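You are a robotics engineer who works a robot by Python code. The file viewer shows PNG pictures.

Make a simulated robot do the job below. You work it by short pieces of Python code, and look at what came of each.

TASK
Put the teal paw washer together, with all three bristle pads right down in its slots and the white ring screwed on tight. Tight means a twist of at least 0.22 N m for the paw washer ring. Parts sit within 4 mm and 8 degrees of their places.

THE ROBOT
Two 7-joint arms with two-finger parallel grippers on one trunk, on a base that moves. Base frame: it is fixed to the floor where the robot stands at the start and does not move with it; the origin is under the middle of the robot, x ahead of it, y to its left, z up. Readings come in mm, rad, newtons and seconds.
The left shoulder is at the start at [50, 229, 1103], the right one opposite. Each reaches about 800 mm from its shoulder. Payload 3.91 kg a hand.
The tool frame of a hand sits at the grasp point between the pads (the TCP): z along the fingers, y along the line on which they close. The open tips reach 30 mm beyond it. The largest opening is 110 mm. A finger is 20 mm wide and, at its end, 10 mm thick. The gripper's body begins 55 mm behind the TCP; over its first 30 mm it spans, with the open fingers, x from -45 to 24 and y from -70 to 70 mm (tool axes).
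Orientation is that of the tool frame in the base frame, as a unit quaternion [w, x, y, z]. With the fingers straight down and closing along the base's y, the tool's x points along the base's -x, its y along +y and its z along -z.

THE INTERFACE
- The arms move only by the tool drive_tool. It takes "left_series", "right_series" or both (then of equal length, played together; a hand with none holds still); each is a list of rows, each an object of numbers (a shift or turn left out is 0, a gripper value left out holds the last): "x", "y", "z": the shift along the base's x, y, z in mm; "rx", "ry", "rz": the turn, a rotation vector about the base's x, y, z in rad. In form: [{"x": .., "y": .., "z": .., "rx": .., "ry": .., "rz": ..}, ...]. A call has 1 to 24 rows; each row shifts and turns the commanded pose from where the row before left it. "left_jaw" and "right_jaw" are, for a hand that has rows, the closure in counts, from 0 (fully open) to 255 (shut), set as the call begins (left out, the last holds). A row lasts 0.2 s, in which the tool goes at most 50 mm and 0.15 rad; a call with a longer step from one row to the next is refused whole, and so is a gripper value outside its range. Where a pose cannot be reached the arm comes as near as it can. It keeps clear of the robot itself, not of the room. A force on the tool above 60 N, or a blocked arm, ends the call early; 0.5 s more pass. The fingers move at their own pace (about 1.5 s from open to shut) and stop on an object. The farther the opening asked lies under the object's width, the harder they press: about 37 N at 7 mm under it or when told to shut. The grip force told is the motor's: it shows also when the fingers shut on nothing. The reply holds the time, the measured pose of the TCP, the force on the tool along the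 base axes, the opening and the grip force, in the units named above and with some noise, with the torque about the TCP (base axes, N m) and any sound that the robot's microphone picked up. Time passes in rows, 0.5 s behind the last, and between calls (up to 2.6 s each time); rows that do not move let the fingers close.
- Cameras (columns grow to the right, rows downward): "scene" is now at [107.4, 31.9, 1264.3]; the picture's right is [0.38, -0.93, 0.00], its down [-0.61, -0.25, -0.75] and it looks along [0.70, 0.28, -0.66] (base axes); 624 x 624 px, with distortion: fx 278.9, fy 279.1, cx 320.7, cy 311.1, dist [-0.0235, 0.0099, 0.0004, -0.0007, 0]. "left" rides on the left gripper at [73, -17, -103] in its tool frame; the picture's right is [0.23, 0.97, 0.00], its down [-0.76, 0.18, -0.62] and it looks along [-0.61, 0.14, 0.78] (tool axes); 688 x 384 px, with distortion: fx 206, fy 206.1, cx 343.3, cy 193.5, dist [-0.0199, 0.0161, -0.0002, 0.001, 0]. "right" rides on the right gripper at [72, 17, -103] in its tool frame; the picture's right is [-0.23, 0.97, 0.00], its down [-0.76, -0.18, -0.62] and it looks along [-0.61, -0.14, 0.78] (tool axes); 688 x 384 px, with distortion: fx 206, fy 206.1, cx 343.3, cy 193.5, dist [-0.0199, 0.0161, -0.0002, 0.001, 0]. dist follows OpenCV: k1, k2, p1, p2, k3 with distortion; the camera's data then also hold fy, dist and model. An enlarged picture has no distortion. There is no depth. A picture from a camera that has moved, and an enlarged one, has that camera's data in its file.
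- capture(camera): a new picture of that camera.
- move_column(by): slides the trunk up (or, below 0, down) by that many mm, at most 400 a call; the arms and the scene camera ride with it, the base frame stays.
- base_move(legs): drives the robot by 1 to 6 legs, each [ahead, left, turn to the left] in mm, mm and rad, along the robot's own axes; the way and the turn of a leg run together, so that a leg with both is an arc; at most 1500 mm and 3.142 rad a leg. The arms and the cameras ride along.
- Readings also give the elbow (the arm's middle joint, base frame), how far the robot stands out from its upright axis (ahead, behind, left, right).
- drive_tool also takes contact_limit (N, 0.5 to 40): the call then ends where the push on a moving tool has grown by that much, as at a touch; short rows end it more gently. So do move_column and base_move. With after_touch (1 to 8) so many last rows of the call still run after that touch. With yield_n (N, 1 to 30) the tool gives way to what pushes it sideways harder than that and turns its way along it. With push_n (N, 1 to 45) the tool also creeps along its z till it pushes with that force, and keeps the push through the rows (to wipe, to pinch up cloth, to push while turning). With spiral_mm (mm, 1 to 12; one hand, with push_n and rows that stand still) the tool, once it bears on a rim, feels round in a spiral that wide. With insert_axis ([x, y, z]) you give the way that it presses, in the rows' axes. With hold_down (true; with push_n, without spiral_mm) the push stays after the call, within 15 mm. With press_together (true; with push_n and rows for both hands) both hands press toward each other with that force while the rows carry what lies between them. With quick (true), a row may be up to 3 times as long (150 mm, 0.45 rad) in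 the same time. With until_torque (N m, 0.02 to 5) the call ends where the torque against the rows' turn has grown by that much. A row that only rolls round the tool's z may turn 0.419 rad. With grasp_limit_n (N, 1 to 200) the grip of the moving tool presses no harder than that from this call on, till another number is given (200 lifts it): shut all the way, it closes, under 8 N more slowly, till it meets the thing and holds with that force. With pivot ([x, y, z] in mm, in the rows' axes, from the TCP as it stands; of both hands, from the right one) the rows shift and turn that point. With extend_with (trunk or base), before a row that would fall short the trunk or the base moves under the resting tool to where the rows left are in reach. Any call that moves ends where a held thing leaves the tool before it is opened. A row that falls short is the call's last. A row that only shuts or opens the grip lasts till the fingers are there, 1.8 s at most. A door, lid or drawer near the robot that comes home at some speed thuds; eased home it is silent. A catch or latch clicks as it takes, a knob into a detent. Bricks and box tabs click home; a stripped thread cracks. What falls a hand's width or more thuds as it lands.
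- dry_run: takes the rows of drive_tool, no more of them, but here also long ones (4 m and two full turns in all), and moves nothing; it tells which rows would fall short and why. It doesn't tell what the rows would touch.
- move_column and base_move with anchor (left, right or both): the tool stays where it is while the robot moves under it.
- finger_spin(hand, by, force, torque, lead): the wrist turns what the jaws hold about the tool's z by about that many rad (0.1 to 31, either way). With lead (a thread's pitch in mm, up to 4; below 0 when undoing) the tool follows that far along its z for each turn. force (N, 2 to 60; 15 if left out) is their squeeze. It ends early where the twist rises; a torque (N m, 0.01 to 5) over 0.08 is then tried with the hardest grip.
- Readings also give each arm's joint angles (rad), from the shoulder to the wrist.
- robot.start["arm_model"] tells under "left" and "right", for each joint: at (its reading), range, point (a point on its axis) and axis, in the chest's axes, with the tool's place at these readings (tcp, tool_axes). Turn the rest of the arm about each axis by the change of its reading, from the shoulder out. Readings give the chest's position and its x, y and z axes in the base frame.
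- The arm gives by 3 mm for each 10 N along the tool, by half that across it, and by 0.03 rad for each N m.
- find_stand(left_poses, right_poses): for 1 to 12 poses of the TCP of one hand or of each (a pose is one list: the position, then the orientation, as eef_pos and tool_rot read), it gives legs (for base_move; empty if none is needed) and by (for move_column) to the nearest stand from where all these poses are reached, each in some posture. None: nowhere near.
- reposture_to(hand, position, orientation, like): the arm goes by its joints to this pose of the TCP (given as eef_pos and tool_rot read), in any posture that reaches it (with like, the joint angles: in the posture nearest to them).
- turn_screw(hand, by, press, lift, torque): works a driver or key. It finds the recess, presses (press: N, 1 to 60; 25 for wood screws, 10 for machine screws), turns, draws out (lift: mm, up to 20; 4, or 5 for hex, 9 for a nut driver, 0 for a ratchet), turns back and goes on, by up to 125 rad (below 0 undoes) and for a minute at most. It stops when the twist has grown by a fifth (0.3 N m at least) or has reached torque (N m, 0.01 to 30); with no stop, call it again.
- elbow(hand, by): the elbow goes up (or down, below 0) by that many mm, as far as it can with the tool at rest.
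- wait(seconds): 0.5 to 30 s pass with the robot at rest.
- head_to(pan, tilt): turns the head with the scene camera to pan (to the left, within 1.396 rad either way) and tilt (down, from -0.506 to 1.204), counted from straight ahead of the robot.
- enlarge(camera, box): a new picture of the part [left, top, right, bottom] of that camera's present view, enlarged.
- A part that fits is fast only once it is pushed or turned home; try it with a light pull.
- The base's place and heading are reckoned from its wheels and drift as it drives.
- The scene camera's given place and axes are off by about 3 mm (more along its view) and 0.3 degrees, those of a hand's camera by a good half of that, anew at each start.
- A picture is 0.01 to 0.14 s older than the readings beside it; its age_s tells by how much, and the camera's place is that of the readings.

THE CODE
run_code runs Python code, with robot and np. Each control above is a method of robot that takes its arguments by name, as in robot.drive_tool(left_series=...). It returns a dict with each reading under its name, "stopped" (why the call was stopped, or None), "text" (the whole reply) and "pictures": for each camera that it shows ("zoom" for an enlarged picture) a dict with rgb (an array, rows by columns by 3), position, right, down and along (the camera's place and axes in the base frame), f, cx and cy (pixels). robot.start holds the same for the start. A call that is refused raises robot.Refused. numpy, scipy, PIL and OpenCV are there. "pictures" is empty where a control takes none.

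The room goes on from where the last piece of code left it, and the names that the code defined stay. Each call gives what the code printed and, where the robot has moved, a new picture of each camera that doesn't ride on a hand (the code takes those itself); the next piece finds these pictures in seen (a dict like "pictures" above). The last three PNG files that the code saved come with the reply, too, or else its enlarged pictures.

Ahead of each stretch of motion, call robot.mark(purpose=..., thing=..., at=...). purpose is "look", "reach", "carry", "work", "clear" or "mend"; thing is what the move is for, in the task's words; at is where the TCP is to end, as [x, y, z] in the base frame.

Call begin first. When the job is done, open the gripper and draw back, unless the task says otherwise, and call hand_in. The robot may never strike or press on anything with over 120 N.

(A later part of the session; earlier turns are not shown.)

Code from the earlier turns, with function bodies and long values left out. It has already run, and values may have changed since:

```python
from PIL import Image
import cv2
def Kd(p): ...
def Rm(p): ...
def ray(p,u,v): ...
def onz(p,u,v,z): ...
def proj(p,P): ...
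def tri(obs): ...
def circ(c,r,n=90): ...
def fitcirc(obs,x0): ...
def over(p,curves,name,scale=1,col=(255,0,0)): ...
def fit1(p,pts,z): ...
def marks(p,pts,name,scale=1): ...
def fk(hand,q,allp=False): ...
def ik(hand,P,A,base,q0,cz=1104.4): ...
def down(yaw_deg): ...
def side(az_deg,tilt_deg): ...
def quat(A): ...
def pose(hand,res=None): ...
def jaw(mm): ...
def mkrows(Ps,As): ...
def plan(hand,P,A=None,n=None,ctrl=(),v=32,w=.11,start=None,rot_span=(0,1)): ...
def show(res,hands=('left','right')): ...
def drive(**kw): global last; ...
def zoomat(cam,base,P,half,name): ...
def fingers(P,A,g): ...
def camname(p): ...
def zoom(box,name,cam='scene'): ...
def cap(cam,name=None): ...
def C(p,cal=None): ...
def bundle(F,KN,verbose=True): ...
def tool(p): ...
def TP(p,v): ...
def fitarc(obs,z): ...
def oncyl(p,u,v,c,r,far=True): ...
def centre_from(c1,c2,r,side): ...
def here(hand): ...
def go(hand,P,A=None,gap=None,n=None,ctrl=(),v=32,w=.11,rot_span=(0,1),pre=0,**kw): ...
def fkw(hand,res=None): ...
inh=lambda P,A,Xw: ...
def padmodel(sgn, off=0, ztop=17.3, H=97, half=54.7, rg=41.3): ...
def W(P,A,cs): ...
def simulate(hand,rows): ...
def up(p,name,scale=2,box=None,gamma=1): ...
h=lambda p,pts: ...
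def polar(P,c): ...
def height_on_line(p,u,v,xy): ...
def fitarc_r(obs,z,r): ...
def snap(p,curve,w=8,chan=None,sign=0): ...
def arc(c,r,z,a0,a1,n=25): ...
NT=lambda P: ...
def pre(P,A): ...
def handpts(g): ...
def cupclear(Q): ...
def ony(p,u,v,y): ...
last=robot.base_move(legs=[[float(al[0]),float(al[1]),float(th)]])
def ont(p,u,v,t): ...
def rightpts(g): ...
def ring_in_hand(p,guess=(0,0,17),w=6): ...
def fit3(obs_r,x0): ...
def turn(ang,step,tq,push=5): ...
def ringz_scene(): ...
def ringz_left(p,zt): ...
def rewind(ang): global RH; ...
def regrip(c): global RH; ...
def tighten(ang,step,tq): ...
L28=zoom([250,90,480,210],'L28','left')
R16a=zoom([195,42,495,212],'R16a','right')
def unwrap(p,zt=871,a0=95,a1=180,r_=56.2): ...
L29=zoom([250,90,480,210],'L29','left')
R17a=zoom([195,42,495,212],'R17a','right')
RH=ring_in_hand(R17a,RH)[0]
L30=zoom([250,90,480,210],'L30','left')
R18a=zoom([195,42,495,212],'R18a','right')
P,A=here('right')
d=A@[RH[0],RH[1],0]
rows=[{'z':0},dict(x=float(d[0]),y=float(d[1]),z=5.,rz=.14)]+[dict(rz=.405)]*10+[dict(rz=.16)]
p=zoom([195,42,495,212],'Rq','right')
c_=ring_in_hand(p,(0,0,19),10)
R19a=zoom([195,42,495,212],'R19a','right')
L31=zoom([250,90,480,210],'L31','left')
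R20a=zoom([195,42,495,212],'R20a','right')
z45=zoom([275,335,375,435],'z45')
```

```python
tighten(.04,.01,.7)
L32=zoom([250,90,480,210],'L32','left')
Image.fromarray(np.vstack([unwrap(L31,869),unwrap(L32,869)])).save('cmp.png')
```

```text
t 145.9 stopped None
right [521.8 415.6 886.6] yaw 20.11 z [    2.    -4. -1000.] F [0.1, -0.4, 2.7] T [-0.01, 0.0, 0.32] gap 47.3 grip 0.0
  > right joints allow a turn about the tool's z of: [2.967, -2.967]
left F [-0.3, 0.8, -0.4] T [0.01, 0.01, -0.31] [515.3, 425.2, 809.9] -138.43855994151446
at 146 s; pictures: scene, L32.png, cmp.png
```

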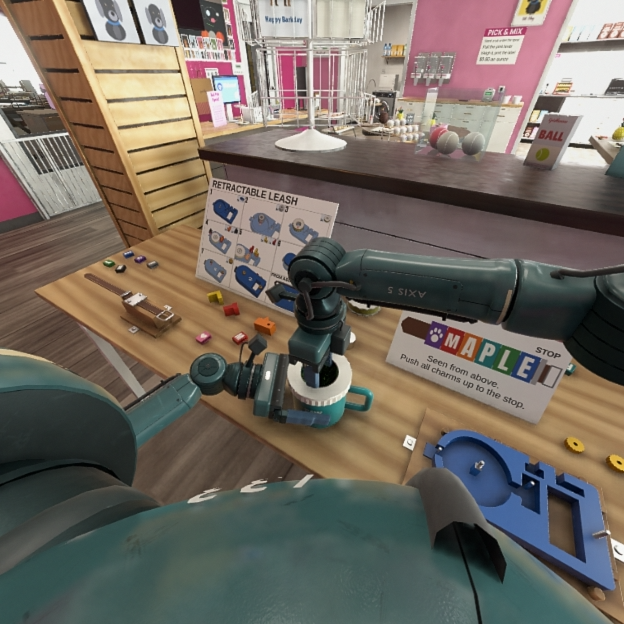

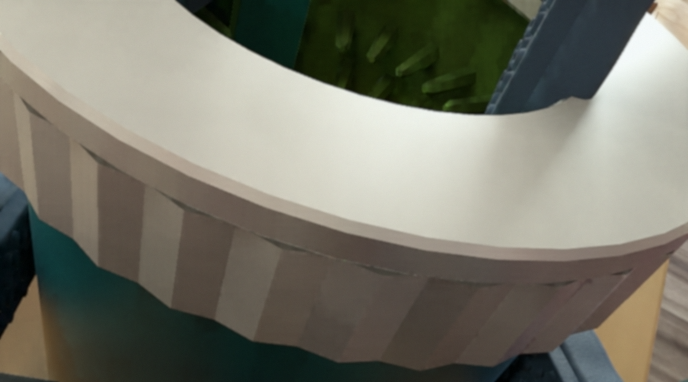

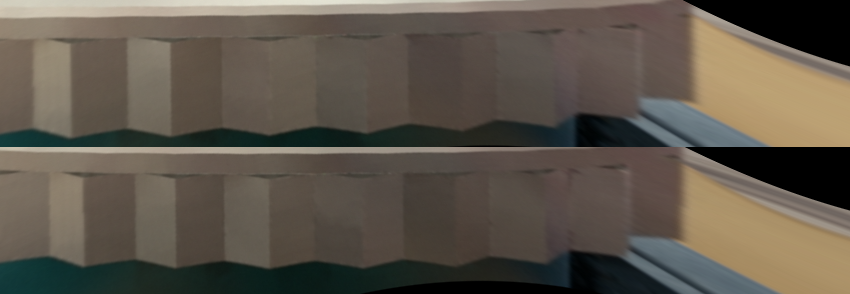

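```python
z46=zoom([275,335,375,435],'z46');L33=zoom([250,90,480,210],'L33','left')
Image.fromarray(np.hstack([z45['rgb'],z46['rgb']])).save('cmp2.png')
Image.fromarray(np.vstack([L31['rgb'],L32['rgb'],L33['rgb']])).save('cmp.png')
for p in (L31,L32,L33):print(tool(p)[0],np.round(tool(p)[1]*1000).tolist())
print(last['text'])
```

```text
[515.86 425.98 810.09] [[137.0, -738.0, 661.0], [-152.0, -675.0, -722.0], [979.0, -2.0, -205.0]]
[515.91 423.95 809.89] [[136.0, -747.0, 651.0], [-154.0, -665.0, -731.0], [979.0, -1.0, -205.0]]
[515.91 423.95 809.88] [[136.0, -746.0, 651.0], [-154.0, -665.0, -730.0], [979.0, -1.0, -205.0]]
clock: 145.9
left_eef_pos: [515.3, 425.2, 809.9]
left_tool_rot: [0.258, 0.708, -0.319, 0.575]
left_wrist_force: [-0.3, 0.8, -0.4]
left_mean force: [-0.13, 0.23, 0.0]
left_wrist_torque: [0.01, 0.01, -0.31]
left_finger_gap: 99.2
left_finger_force: 37.1
left_joint angles: [-0.204, 0.668, -0.155, 1.963, 1.888, -0.888, 1.77]
left_elbow: [90.3, 544.2, 856.8]
right_eef_pos: [521.8, 415.6, 886.6]
right_tool_rot: [0.002, 0.573, 0.82, -0.001]
right_wrist_force: [0.1, -0.4, 2.7]
right_mean force: [0.79, -0.05, 2.57]
right_wrist_torque: [-0.01, 0.0, 0.32]
right_finger_gap: 47.3
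right_finger_force: 0.0
right_joint angles: [1.59, -0.169, -1.674, 1.405, -1.536, 1.475, 0.028]
right_elbow: [611.7, 133.2, 1105.2]
right joints allow a turn about the tool's z of: [2.967, -2.967]
trunk travel left (down, up): [-322.0, 181.0]
robot x, y, heading: [227.8, 146.6, 0.374]
stands out: [436.0, 295.0, 489.0, 295.0]
chest position: [227.9, 149.0, 1103.0]
chest axes: [[0.9299, 0.3678, 0.0001], [-0.3678, 0.9299, 0.0001], [-0.0001, -0.0001, 1.0]]
head pan, tilt: [0.387, 0.717]
at 148 s; pictures: L33.png, cmp2.png, cmp.png
```

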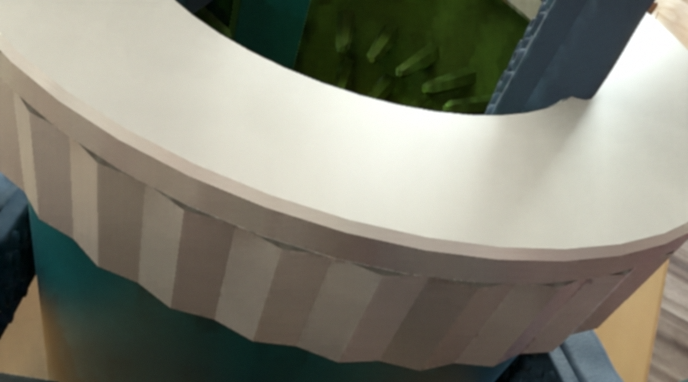

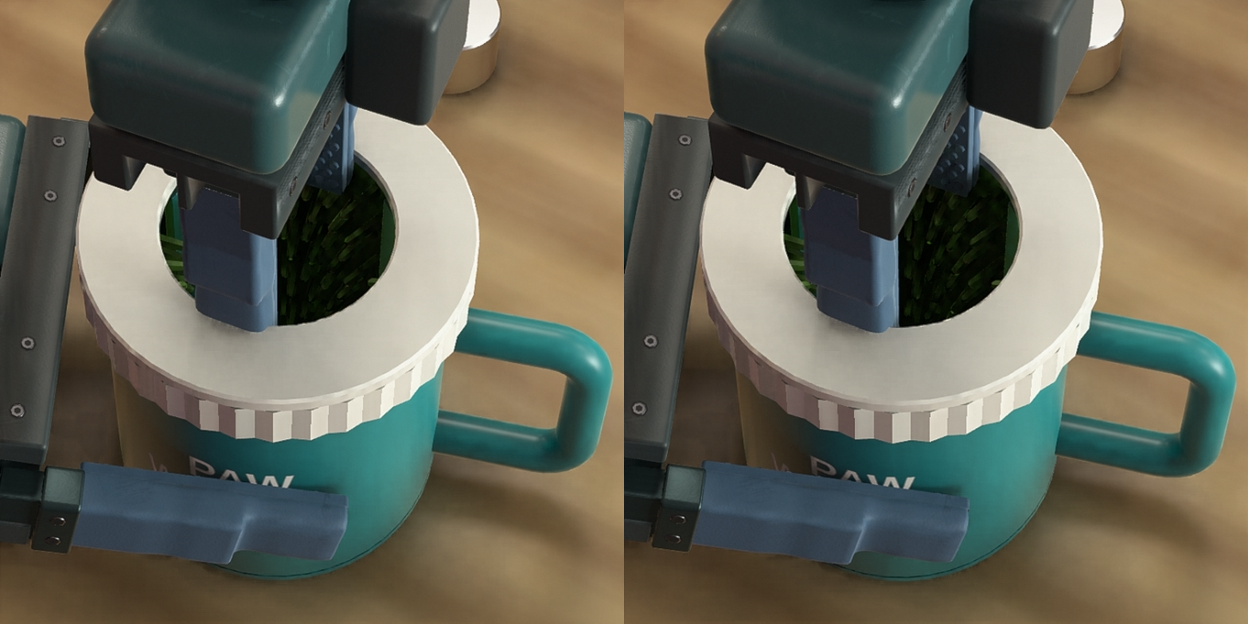

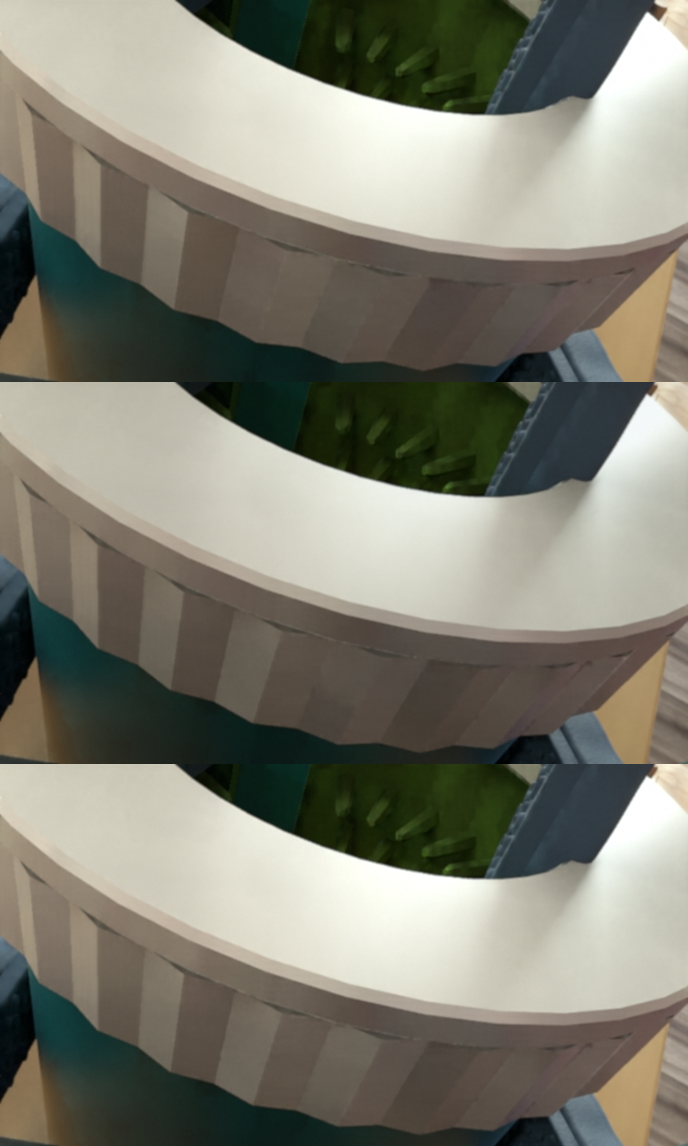

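```python
PL,AL=here('left');PR,AR=here('right')
rr_=plan('right',[590,310,1010],AR,n=8,ctrl=[PR+[0,0,70],PR+[0,0,110]],start=(PR,AR))
rl_=plan('left',PL-150*AL[:,2],AL,n=8,start=(PL,AL))
t=robot.dry_run(right_series=rr_,left_series=rl_)['text'];print(t,[np.round([r_['x'],r_['y'],r_['z']],1) for r_ in rr_[:3]]);assert 'every row' in t
robot.mark(purpose='clear',thing='paw washer',at=[590,310,1010])
drive(right_series=[{'z':0}],left_series=[{'z':0}],right_jaw=jaw(30),left_jaw=0)
assert last['left_finger_gap']>107 and last['right_finger_gap']<36
drive(right_series=rr_,left_series=rl_)
z47=zoom([275,335,375,435],'z47');L34=zoom([250,20,450,170],'L34','left');R21=cap('right','R21')
```

```text
every row is in reach [array([ 0. , -0. , 14.7]), array([ 0.8, -1.3, 29.3]), array([ 4. , -6.4, 28.2])]
t 151.1 stopped None
left [515.9 425.7 810.1] yaw -137.82 z [ 658. -725. -204.] F [-0.5, 0.0, 0.3] T [-0.01, 0.02, -0.01] gap 109.9 grip 0.1
right [522.6 417.7 885.9] yaw 19.22 z [    2.    -4. -1000.] F [-0.5, 0.1, 0.6] T [0.02, -0.02, 0.01] gap 30.2 grip 0.1
  > left joints allow a turn about the tool's z of: [4.712, -1.92]
  > right joints allow a turn about the tool's z of: [2.967, -2.967]
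t 153.2 stopped None
left [416.9 534.8 840.9] yaw -137.82 z [ 658. -725. -204.] F [0.1, 0.0, -0.5] T [-0.03, -0.01, 0.01] gap 109.9 grip 0.0
right [ 590.   312.  1009.6] yaw 19.22 z [    0.    -3. -1000.] F [0.0, 0.2, -0.7] T [0.03, -0.01, -0.05] gap 30.2 grip 0.2
  > left joints allow a turn about the tool's z of: [4.712, -1.92]
  > right joints allow a turn about the tool's z of: [3.84, -2.967]
at 153 s; pictures: scene, z47.png, L34.png, R21.png
```

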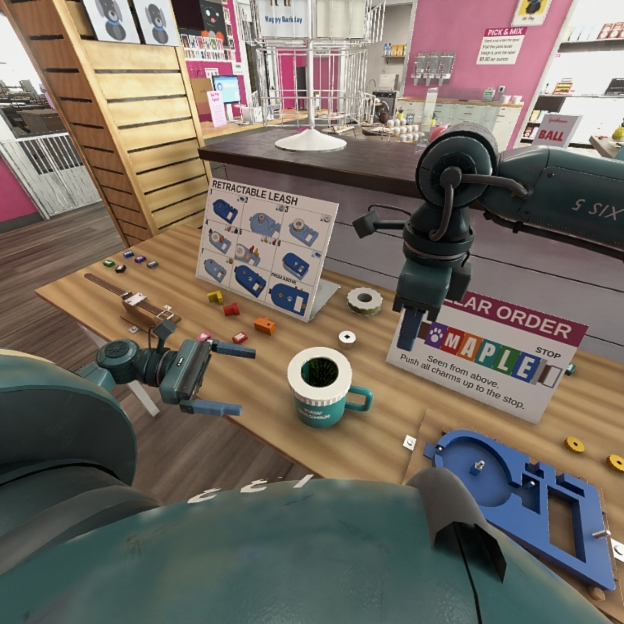

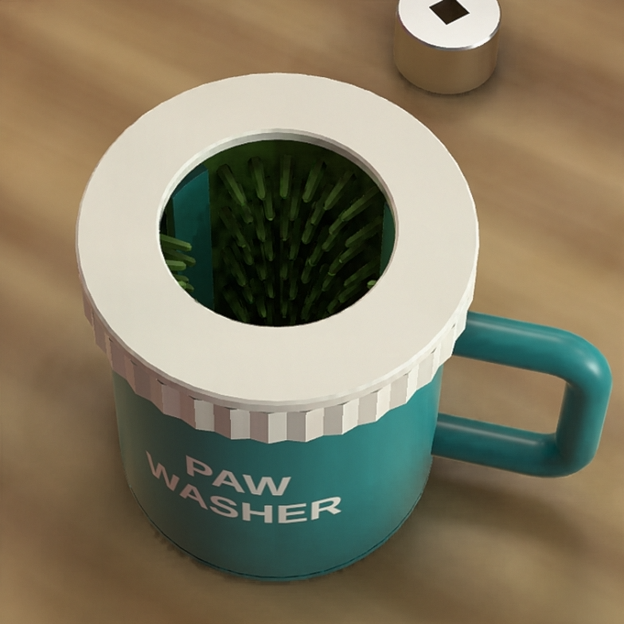

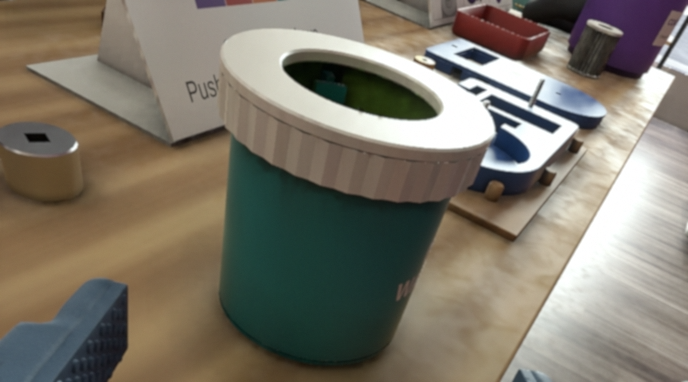

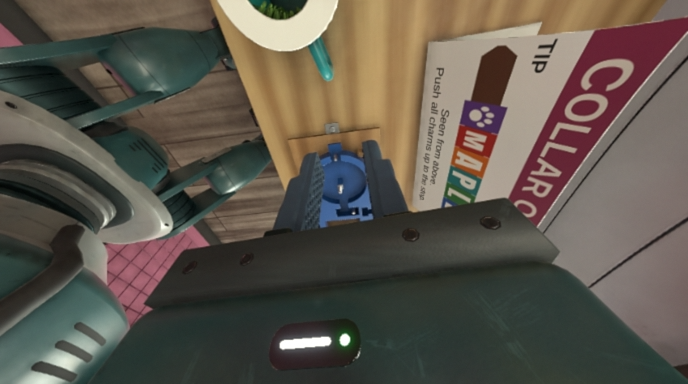

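```python
drive(right_series=[{'z':0}],right_jaw=0)
z48=zoom([275,335,375,435],'z48')
```

```text
t 154.5 stopped None
right [ 590.   311.8 1009.8] yaw 19.38 z [    2.    -4. -1000.] F [-0.7, -0.4, 0.2] T [-0.01, 0.01, -0.03] gap 109.9 grip 0.0
  > right joints allow a turn about the tool's z of: [3.84, -2.967]
at 155 s; pictures: scene, z48.png
```

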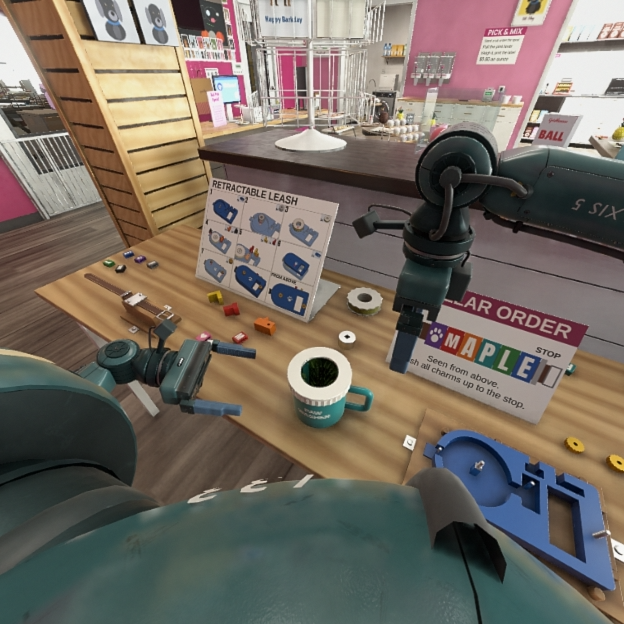

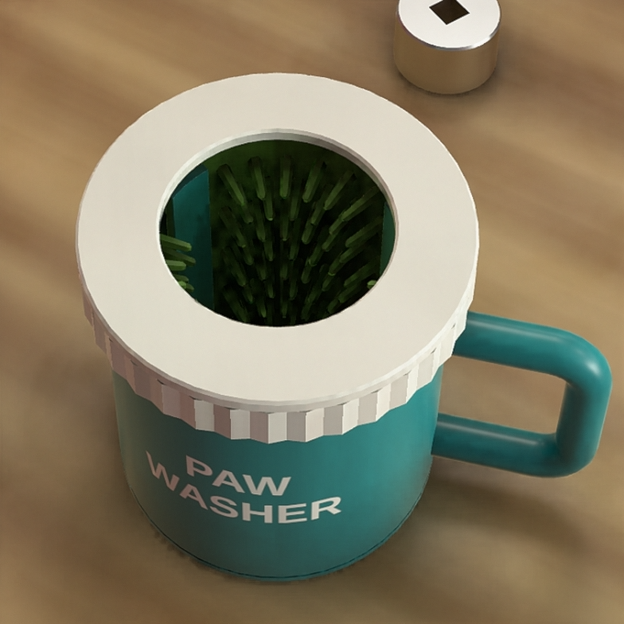

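Request:
hand_in()

```text
Handed in.
```

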